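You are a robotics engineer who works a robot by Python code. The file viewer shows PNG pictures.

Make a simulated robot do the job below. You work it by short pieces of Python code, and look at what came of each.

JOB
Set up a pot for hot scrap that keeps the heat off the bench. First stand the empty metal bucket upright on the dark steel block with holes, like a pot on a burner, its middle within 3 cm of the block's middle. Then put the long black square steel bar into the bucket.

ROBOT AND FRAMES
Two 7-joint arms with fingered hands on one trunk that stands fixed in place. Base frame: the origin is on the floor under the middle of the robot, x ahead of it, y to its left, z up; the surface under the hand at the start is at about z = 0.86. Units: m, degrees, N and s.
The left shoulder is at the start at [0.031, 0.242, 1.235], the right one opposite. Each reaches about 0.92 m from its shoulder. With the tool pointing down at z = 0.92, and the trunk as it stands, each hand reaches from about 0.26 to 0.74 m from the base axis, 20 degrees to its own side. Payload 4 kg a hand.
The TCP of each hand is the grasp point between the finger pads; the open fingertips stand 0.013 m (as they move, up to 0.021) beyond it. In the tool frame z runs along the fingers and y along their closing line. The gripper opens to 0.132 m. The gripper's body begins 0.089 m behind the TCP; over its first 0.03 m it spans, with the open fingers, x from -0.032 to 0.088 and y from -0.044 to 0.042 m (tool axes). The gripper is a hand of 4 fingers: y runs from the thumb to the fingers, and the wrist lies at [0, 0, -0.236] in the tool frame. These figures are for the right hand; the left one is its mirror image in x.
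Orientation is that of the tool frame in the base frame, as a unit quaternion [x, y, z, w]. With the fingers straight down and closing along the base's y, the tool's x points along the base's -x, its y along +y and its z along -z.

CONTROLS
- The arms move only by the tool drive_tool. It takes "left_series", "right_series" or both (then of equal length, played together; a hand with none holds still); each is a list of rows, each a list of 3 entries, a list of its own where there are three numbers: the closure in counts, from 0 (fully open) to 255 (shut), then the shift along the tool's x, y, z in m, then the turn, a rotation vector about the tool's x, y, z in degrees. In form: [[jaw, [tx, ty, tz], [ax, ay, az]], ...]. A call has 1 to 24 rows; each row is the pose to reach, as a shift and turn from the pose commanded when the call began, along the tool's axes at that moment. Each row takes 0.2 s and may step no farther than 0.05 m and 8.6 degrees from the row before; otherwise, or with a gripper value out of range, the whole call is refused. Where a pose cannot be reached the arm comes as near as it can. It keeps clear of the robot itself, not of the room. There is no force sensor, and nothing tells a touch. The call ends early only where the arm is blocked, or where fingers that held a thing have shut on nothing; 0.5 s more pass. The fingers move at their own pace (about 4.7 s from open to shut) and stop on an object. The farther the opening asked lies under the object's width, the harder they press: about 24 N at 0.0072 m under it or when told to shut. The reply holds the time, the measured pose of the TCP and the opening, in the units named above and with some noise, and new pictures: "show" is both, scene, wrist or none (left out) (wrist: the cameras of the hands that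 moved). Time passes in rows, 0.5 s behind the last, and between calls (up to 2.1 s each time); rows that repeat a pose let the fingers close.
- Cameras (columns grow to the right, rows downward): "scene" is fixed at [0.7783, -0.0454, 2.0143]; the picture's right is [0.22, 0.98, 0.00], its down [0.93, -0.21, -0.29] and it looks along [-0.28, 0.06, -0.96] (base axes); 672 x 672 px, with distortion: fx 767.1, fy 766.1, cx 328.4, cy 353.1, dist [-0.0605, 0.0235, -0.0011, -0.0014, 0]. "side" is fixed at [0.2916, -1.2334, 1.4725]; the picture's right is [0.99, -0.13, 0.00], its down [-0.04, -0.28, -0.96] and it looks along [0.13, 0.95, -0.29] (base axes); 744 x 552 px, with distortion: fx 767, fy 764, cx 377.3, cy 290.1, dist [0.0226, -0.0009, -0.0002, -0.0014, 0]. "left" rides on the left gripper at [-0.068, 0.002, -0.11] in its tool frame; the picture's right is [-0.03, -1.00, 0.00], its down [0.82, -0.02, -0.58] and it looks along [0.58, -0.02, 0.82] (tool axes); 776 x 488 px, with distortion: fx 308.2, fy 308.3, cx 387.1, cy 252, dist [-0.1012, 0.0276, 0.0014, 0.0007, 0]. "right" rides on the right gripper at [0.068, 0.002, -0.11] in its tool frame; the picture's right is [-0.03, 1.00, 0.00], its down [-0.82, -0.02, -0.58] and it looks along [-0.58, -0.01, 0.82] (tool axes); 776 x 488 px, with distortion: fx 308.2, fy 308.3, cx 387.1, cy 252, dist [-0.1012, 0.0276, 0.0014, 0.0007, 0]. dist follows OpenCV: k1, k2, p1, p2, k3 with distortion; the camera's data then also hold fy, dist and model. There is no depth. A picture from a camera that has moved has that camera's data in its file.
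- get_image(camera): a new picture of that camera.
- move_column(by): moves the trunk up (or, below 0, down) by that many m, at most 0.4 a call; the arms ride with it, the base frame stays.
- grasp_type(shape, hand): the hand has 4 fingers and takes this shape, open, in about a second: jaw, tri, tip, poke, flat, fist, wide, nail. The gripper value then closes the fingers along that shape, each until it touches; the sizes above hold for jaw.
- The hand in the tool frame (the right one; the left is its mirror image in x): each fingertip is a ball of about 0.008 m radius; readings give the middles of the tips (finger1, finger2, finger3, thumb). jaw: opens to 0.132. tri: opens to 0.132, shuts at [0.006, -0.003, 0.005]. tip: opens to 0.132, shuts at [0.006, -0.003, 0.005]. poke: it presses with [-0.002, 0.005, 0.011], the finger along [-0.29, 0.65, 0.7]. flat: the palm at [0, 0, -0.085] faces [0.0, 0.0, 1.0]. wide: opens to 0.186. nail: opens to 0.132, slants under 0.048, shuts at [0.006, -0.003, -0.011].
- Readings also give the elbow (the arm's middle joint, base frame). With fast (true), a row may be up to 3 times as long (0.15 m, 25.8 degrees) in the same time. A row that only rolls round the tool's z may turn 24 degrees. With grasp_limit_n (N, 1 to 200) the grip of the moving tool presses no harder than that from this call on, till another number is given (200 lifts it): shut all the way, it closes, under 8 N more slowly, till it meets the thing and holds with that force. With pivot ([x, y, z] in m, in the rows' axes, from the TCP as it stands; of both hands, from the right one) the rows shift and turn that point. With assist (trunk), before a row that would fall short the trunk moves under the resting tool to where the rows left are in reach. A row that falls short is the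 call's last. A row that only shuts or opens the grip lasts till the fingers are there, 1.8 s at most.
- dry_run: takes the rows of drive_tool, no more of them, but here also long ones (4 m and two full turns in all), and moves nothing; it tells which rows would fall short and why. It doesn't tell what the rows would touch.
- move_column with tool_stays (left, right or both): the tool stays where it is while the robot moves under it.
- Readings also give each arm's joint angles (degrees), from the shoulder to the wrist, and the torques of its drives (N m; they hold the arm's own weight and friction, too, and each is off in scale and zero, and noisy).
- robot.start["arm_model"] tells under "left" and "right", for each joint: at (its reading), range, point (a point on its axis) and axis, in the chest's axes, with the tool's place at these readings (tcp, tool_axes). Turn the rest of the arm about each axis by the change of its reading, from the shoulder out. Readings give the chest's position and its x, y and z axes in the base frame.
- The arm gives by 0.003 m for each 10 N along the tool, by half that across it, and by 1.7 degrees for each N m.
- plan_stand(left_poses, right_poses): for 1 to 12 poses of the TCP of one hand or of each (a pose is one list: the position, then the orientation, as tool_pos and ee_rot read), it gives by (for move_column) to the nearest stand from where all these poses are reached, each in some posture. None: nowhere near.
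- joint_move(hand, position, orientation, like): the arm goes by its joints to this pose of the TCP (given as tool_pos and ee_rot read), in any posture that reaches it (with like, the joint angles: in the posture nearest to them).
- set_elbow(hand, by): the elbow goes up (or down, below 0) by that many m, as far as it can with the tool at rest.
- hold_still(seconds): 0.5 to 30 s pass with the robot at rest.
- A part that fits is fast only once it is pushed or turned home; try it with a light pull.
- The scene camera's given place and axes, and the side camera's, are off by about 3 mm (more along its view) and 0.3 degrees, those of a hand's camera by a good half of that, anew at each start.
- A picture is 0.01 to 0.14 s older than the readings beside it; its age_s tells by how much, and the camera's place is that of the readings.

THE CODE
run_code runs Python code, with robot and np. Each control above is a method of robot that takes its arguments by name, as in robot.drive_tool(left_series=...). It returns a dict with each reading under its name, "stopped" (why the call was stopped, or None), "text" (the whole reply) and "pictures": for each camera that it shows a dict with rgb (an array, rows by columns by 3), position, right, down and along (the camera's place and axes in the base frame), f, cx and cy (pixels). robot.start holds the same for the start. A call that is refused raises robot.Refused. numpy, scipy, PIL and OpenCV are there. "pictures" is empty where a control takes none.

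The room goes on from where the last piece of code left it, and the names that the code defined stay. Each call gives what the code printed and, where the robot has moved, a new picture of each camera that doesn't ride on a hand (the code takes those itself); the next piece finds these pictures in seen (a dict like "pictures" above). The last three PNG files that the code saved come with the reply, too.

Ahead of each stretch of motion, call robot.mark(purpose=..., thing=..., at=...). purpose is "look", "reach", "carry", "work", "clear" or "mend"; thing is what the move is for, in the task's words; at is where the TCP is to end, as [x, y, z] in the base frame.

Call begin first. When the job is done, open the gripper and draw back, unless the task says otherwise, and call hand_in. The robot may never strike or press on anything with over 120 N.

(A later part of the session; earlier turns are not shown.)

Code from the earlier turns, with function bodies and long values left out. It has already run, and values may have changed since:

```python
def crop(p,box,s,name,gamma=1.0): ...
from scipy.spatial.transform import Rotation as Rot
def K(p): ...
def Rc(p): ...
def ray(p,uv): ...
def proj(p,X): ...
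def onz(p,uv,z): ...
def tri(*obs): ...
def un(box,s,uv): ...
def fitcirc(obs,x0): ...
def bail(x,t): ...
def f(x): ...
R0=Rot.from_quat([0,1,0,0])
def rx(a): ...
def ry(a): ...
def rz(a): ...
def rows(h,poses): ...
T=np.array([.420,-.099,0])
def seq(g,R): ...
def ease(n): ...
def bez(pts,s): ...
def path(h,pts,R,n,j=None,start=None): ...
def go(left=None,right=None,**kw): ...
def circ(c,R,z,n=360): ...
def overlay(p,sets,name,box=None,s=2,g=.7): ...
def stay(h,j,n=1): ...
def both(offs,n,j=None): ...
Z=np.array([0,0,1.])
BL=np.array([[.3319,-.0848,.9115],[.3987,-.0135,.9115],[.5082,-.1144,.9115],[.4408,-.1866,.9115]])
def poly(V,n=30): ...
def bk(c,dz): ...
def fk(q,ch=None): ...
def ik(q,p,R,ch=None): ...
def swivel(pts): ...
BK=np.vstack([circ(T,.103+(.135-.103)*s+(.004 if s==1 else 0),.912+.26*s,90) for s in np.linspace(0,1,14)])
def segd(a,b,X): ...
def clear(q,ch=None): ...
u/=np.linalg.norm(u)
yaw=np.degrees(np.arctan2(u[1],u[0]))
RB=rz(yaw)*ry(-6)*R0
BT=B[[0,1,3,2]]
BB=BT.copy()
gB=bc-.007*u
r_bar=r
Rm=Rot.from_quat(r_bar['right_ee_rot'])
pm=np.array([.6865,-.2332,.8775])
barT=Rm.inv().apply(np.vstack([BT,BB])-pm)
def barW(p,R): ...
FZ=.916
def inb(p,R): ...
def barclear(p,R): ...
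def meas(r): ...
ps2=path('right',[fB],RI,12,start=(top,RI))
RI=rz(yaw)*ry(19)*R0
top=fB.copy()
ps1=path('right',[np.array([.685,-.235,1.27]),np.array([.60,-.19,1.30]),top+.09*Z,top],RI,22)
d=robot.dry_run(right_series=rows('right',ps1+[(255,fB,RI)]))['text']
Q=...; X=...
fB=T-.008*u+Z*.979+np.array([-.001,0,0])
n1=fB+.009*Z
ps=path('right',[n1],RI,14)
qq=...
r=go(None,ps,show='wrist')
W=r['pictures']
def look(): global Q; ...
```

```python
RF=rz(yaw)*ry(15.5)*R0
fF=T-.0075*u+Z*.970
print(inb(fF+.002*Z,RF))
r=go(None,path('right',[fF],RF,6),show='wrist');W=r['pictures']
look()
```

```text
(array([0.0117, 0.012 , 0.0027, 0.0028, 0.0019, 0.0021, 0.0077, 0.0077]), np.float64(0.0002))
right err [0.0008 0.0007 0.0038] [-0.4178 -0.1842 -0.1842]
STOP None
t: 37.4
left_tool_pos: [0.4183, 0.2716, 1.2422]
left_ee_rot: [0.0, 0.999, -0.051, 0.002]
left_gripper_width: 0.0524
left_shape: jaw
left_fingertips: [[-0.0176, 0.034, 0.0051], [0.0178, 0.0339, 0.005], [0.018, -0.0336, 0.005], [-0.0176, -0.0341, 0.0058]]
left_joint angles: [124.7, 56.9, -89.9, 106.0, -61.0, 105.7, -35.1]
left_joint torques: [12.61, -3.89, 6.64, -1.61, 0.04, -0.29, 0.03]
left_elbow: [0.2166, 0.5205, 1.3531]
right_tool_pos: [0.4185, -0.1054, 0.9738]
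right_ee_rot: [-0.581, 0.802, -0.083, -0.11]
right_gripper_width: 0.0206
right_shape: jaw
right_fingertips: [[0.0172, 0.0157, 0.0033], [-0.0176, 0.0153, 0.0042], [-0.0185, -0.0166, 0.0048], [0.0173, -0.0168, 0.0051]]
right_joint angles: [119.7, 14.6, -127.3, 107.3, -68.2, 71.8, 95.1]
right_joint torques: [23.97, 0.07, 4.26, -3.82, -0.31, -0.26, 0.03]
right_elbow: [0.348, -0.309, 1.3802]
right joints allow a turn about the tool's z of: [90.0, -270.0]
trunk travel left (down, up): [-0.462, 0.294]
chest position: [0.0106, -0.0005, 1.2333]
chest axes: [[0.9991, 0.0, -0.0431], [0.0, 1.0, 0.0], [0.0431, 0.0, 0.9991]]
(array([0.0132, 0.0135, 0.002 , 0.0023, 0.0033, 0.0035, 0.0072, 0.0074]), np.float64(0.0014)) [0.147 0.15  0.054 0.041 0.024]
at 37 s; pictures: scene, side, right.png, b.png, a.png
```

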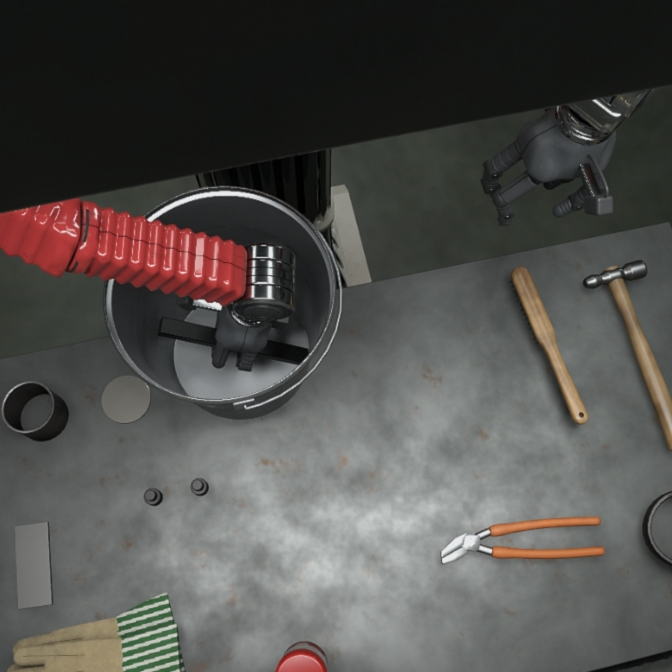

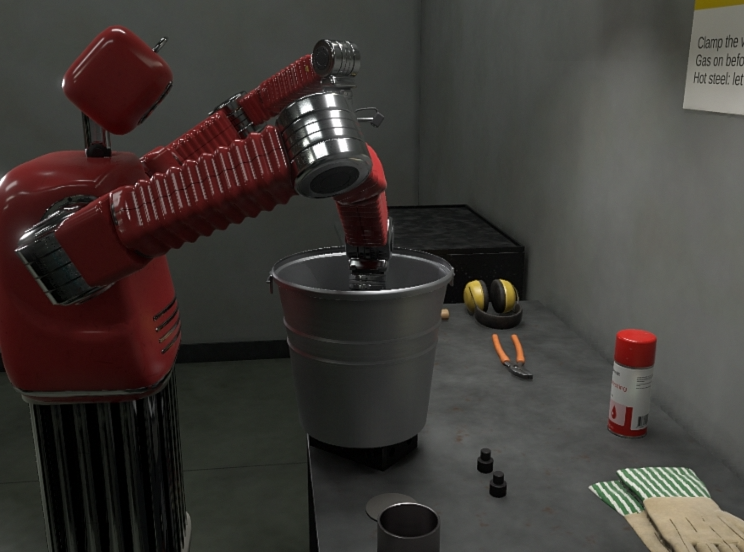

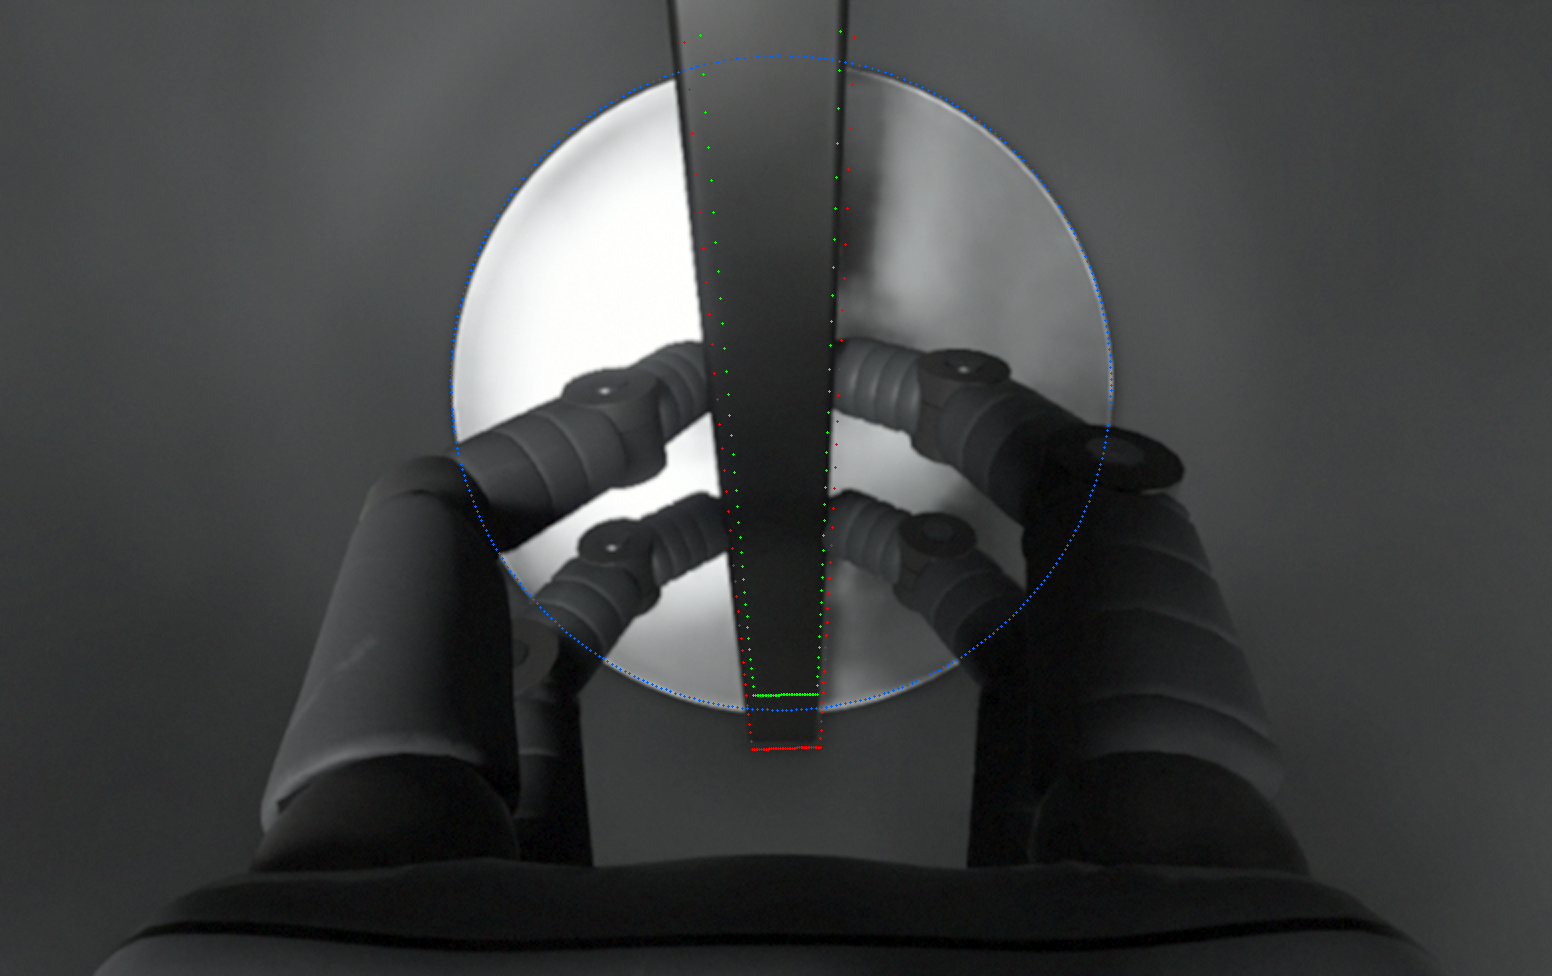

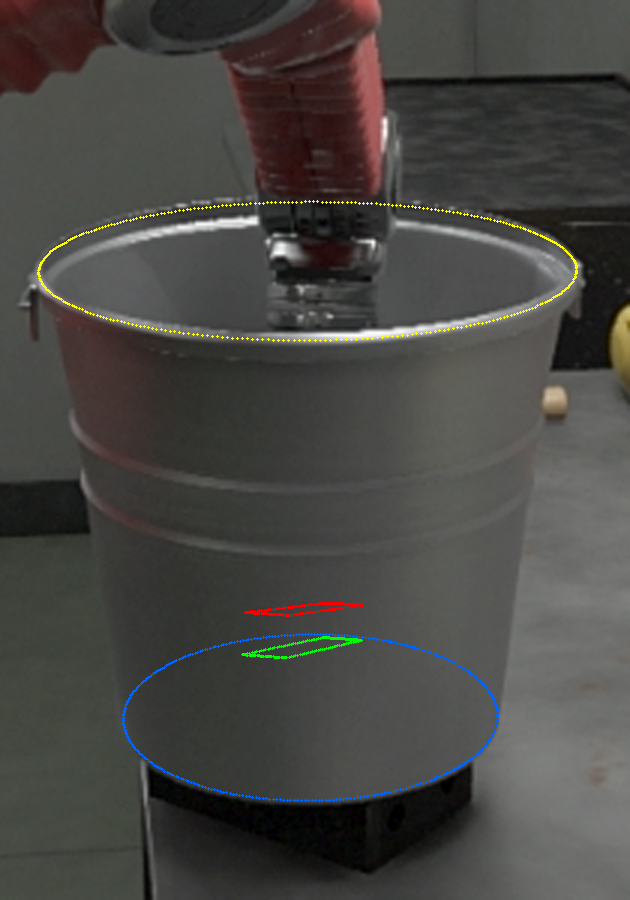

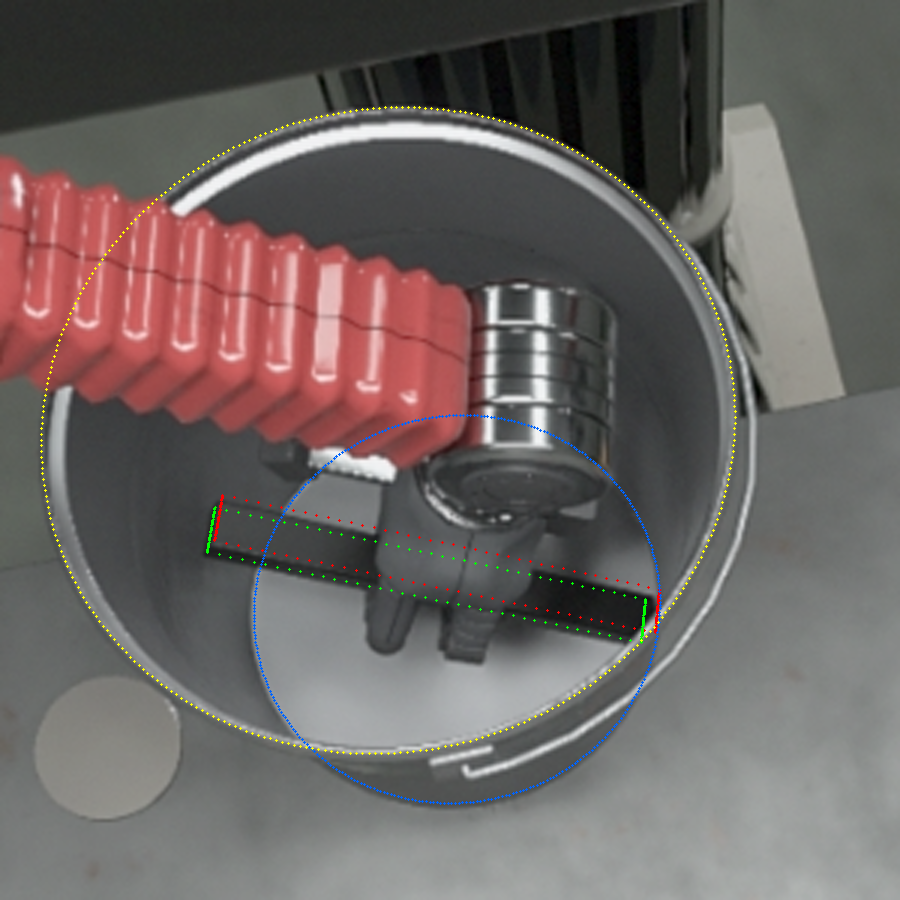

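```python
endR=np.array([.45,-.30,1.28])
robot.mark(purpose='clear',thing='long black square steel bar',at=endR.tolist())
r=go(None,stay('right',160),show='wrist');W=r['pictures']
look()
RE=rz(yaw-12)*R0
ps=path('right',[T+1.2*Z,T+1.33*Z,T+1.28*Z,endR],RE,18)
qq=r['right_joint angles']
for j,p,R in ps:
    qq,e=ik(qq,p,R);print(np.round(p,3),np.round(qq),clear(qq))
print(robot.dry_run(right_series=rows('right',ps))['text'])
```

```text
right err [0.0014 0.0013 0.0016] [ 0.0706 -0.2502 -0.1026]
STOP None
t: 38.7
left_tool_pos: [0.4185, 0.2717, 1.2421]
left_ee_rot: [0.0, 0.999, -0.051, 0.002]
left_gripper_width: 0.0524
left_shape: jaw
left_fingertips: [[-0.0176, 0.034, 0.0051], [0.0178, 0.0339, 0.005], [0.018, -0.0336, 0.005], [-0.0176, -0.0341, 0.0058]]
left_joint angles: [124.7, 56.9, -89.9, 105.9, -60.9, 105.7, -35.1]
left_joint torques: [13.71, -4.73, 7.15, -1.18, 0.08, -0.11, 0.14]
left_elbow: [0.2166, 0.5205, 1.3531]
right_tool_pos: [0.4191, -0.1048, 0.9716]
right_ee_rot: [-0.582, 0.802, -0.08, -0.107]
right_gripper_width: 0.0499
right_shape: jaw
right_fingertips: [[0.0182, 0.0321, 0.0052], [-0.018, 0.0318, 0.005], [-0.0185, -0.0316, 0.0043], [0.0192, -0.0323, 0.0049]]
right_joint angles: [119.5, 14.7, -127.5, 107.6, -68.6, 71.3, 95.3]
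right_joint torques: [24.81, 0.11, 4.55, -3.5, -0.13, 0.17, 0.07]
right_elbow: [0.3499, -0.3074, 1.3761]
right joints allow a turn about the tool's z of: [90.0, -270.0]
trunk travel left (down, up): [-0.462, 0.294]
chest position: [0.0109, -0.0004, 1.2331]
chest axes: [[0.9991, 0.0, -0.0434], [0.0, 1.0, -0.0001], [0.0434, 0.0001, 0.9991]]
(array([0.0133, 0.0134, 0.0008, 0.0011, 0.0036, 0.0036, 0.0057, 0.006 ]), np.float64(0.0)) [0.146 0.149 0.055 0.041 0.024]
[ 0.418 -0.106  0.974] [ 120.   15. -127.  108.  -68.   71.   95.] [0.147 0.149 0.056 0.042 0.025]
[ 0.418 -0.106  0.987] [ 121.   16. -127.  108.  -67.   72.   95.] [0.152 0.157 0.062 0.049 0.029]
[ 0.418 -0.105  1.006] [ 123.   17. -125.  108.  -66.   73.   94.] [0.16  0.169 0.074 0.062 0.034]
[ 0.418 -0.104  1.032] [ 125.   18. -124.  108.  -64.   75.   94.] [0.17  0.184 0.094 0.082 0.04 ]
[ 0.419 -0.104  1.063] [ 128.   19. -122.  108.  -61.   77.   93.] [0.18  0.201 0.119 0.109 0.046]
[ 0.419 -0.103  1.097] [ 131.   21. -120.  107.  -58.   80.   92.] [0.19  0.218 0.151 0.141 0.052]
[ 0.419 -0.102  1.135] [ 134.   22. -118.  106.  -55.   83.   91.] [0.198 0.235 0.187 0.177 0.056]
[ 0.42  -0.102  1.175] [ 137.   23. -116.  103.  -52.   87.   90.] [0.205 0.251 0.221 0.216 0.06 ]
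[ 0.42  -0.104  1.216] [ 139.   24. -114.  100.  -49.   91.   88.] [0.211 0.266 0.248 0.256 0.07 ]
[ 0.421 -0.111  1.256] [ 142.   25. -112.   96.  -47.   95.   87.] [0.216 0.279 0.273 0.297 0.093]
[ 0.426 -0.137  1.283] [ 144.   28. -112.   94.  -47.   98.   84.] [0.221 0.292 0.289 0.32  0.106]
[ 0.431 -0.174  1.285] [ 144.   33. -114.   95.  -48.   99.   82.] [0.225 0.302 0.292 0.316 0.102]
[ 0.436 -0.208  1.284] [ 145.   37. -115.   96.  -50.  100.   79.] [0.227 0.311 0.292 0.312 0.097]
[ 0.441 -0.239  1.282] [ 145.   41. -116.   96.  -52.  100.   77.] [0.229 0.318 0.294 0.31  0.095]
[ 0.445 -0.264  1.281] [ 145.   44. -116.   96.  -54.  101.   75.] [0.231 0.325 0.297 0.309 0.095]
[ 0.448 -0.283  1.28 ] [ 145.   47. -117.   95.  -55.  102.   73.] [0.231 0.329 0.301 0.309 0.095]
[ 0.449 -0.296  1.28 ] [ 145.   48. -117.   94.  -56.  102.   72.] [0.231 0.332 0.303 0.309 0.095]
[ 0.45 -0.3   1.28] [ 145.   48. -117.   94.  -56.  102.   71.] [0.232 0.333 0.304 0.31  0.095]
every row is in reach
right fingertips at the last pose, as now bent (base frame): [[0.413, -0.299, 1.276], [0.431, -0.268, 1.276], [0.487, -0.3, 1.276], [0.468, -0.332, 1.276]]
at 39 s; pictures: scene, side, right.png, b.png, a.png
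```

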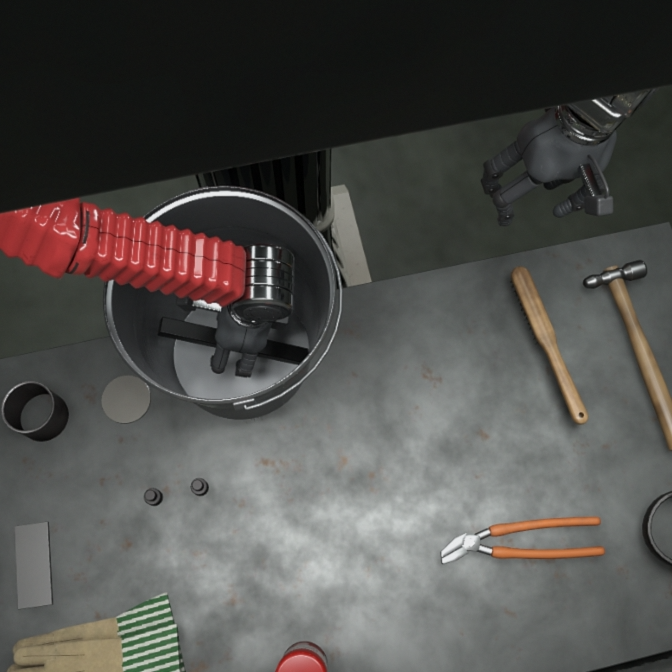

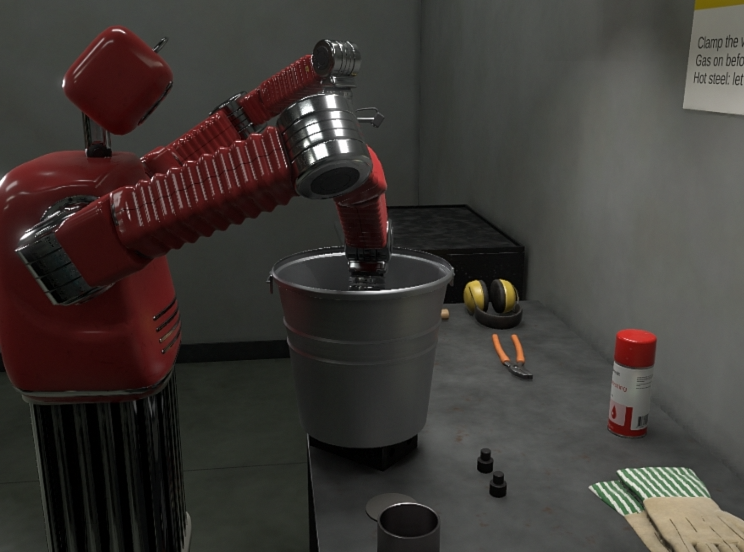

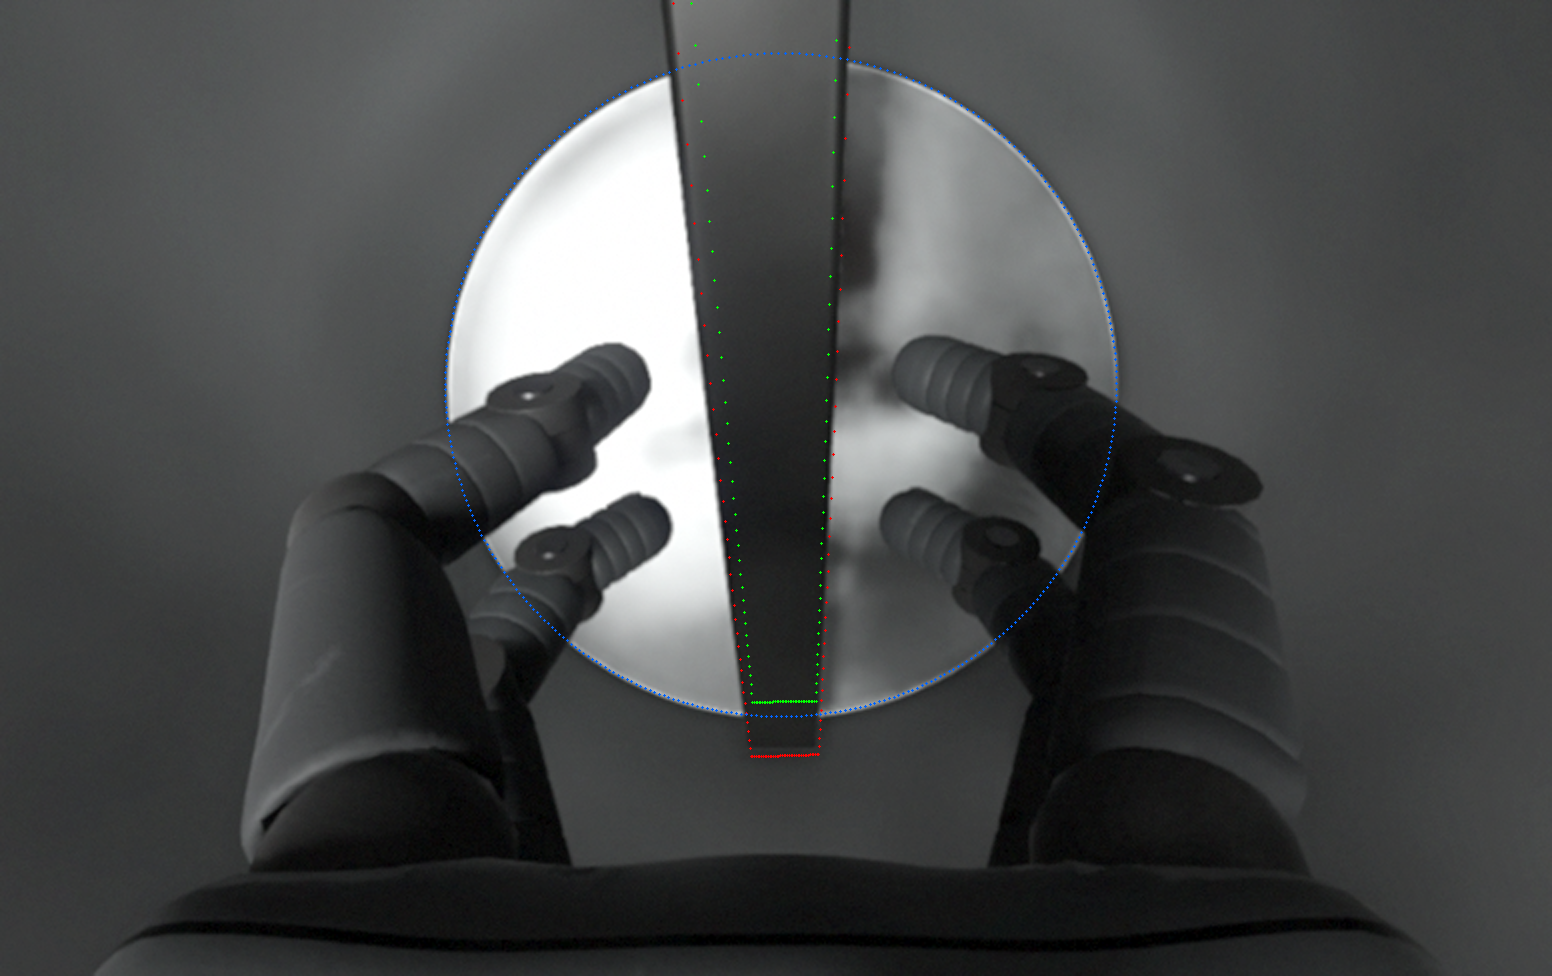

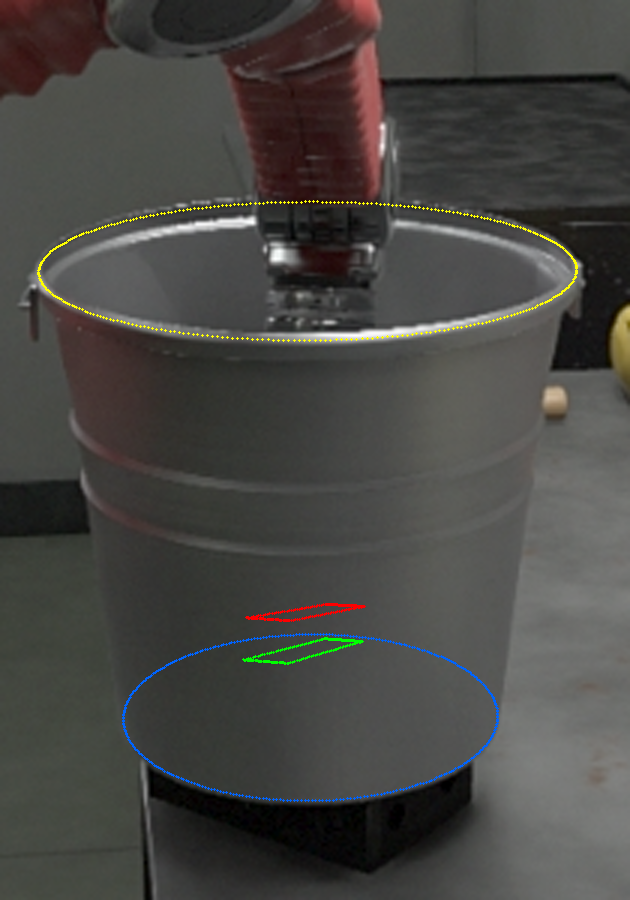

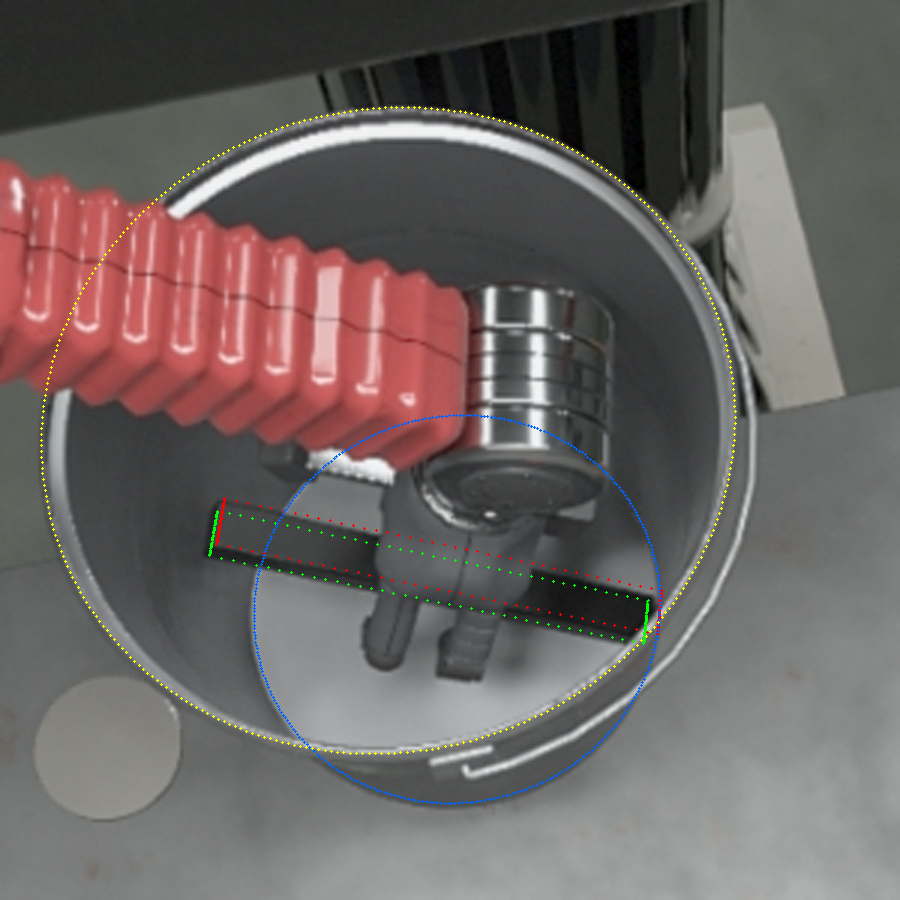

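```python
ps=[(160 if i<7 else 160-130*(i-6)/11,p,R) for i,(j,p,R) in enumerate(ps)]
r=go(None,ps)
Q={k:robot.get_image(camera=k)['pictures'][k] for k in ['scene','side','left','right']}
BLb=BL.copy();BLb[:,2]=.863
S=[circ(T,.1015,FZ),circ(T,.137,1.169),poly(BLb)]
overlay(Q['scene'],S,'a.png',(90,150,390,450),3)
overlay(Q['side'],S,'b.png',(260,220,470,490),3)
overlay(Q['right'],S,'c.png',s=1)
```

```text
right err [ 0.0004 -0.0005  0.0012] [-0.0574  0.0992 -0.0663]
STOP None
t: 42.8
left_tool_pos: [0.4183, 0.2716, 1.2422]
left_ee_rot: [0.0, 0.999, -0.051, 0.002]
left_gripper_width: 0.0524
left_shape: jaw
left_fingertips: [[-0.0176, 0.034, 0.0051], [0.0178, 0.0339, 0.005], [0.018, -0.0336, 0.005], [-0.0176, -0.0341, 0.0058]]
left_joint angles: [124.6, 57.0, -89.9, 106.1, -61.0, 105.6, -35.1]
left_joint torques: [13.07, -5.45, 6.46, -1.33, -0.02, -0.16, 0.05]
left_elbow: [0.2128, 0.5203, 1.3534]
right_tool_pos: [0.4504, -0.3005, 1.2812]
right_ee_rot: [-0.5, 0.866, 0.0, -0.001]
right_gripper_width: 0.0965
right_shape: jaw
right_fingertips: [[0.018, 0.0596, 0.0053], [-0.0178, 0.06, 0.0047], [-0.0181, -0.0593, 0.0047], [0.0193, -0.0616, 0.0053]]
right_joint angles: [144.9, 48.6, -116.3, 94.1, -56.2, 103.1, 71.5]
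right_joint torques: [19.07, -5.23, 4.57, -5.06, -0.19, -0.04, 0.08]
right_elbow: [0.1946, -0.4883, 1.4277]
right joints allow a turn about the tool's z of: [110.0, -250.0]
trunk travel left (down, up): [-0.462, 0.294]
chest position: [0.0119, -0.0005, 1.234]
chest axes: [[0.9991, 0.0, -0.0427], [0.0, 1.0, 0.0], [0.0427, 0.0, 0.9991]]
at 43 s; pictures: scene, side, a.png, b.png, c.png
```

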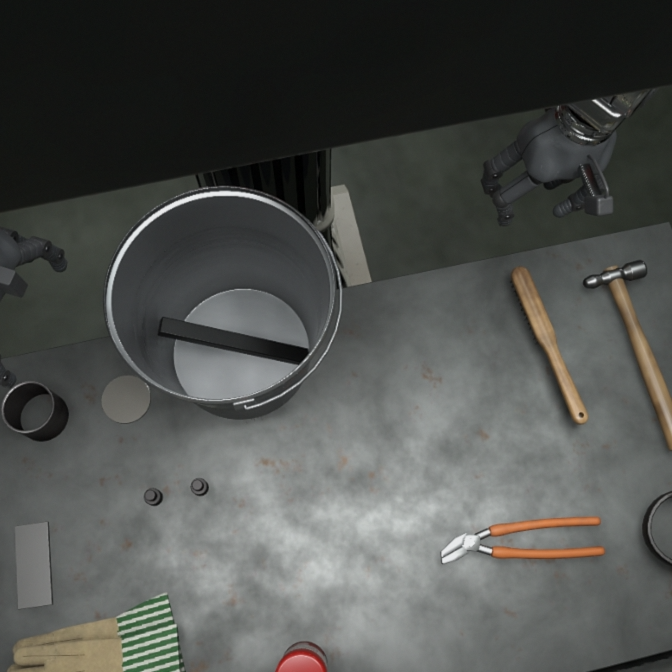

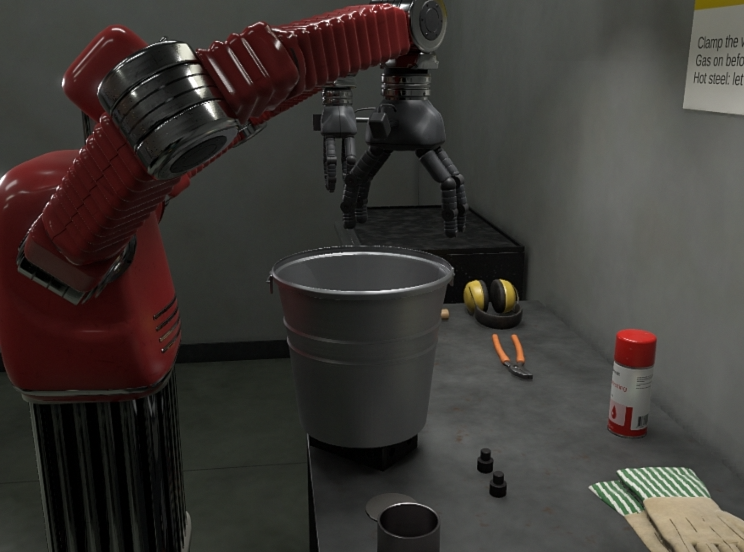

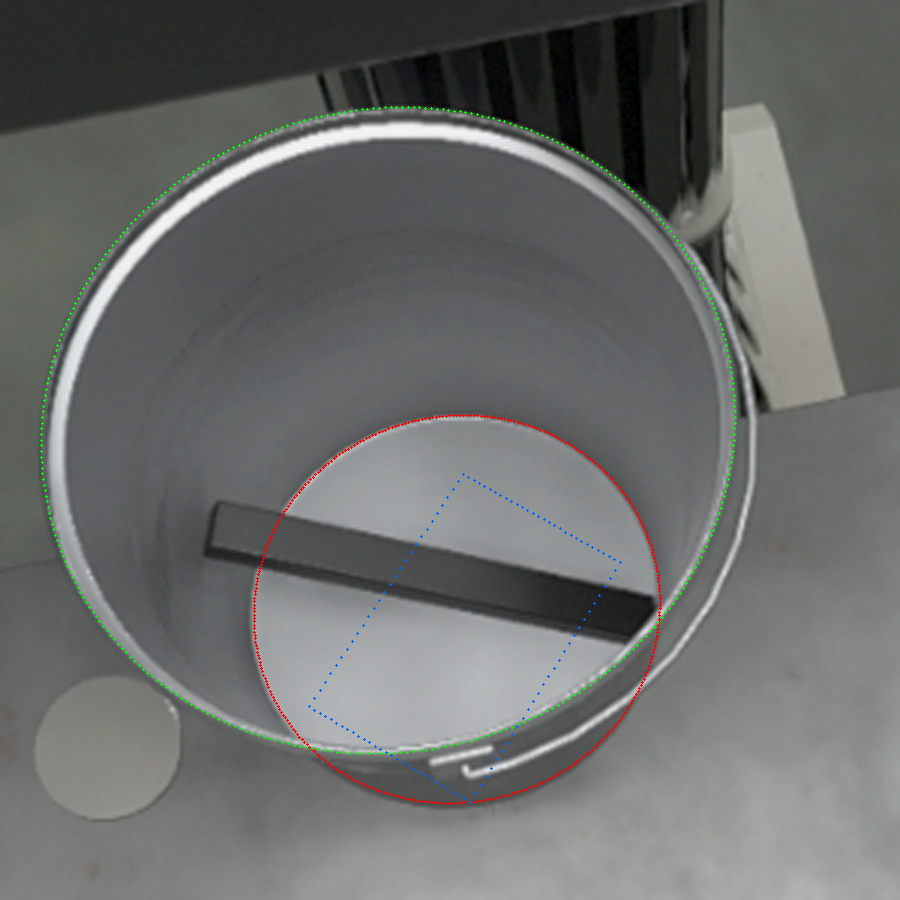

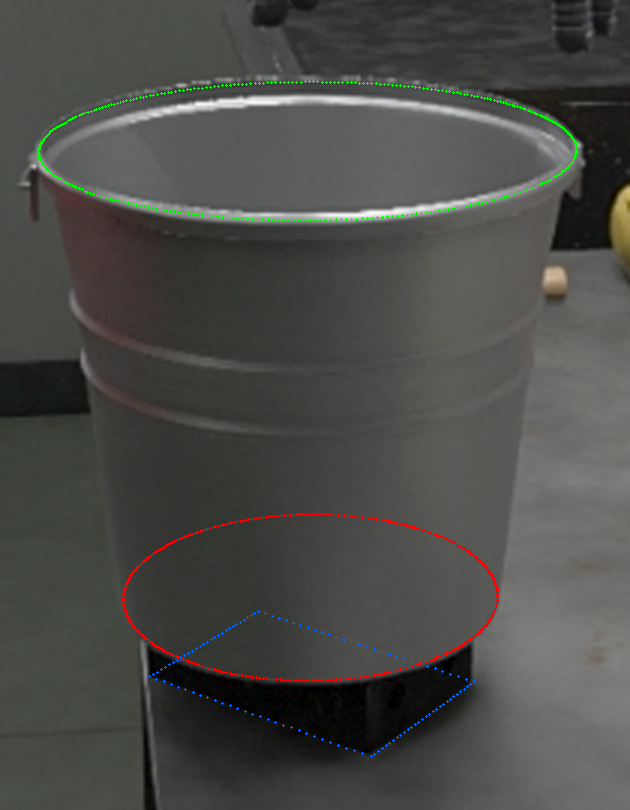

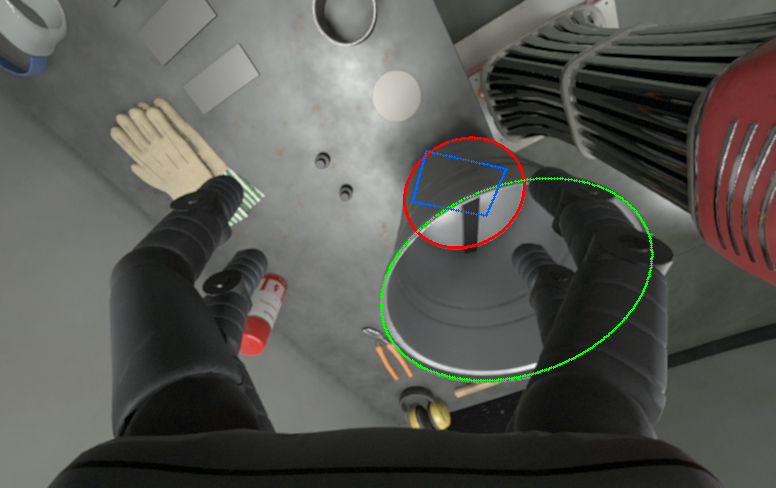

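Request:
hand_in()

```text
Handed in.
```

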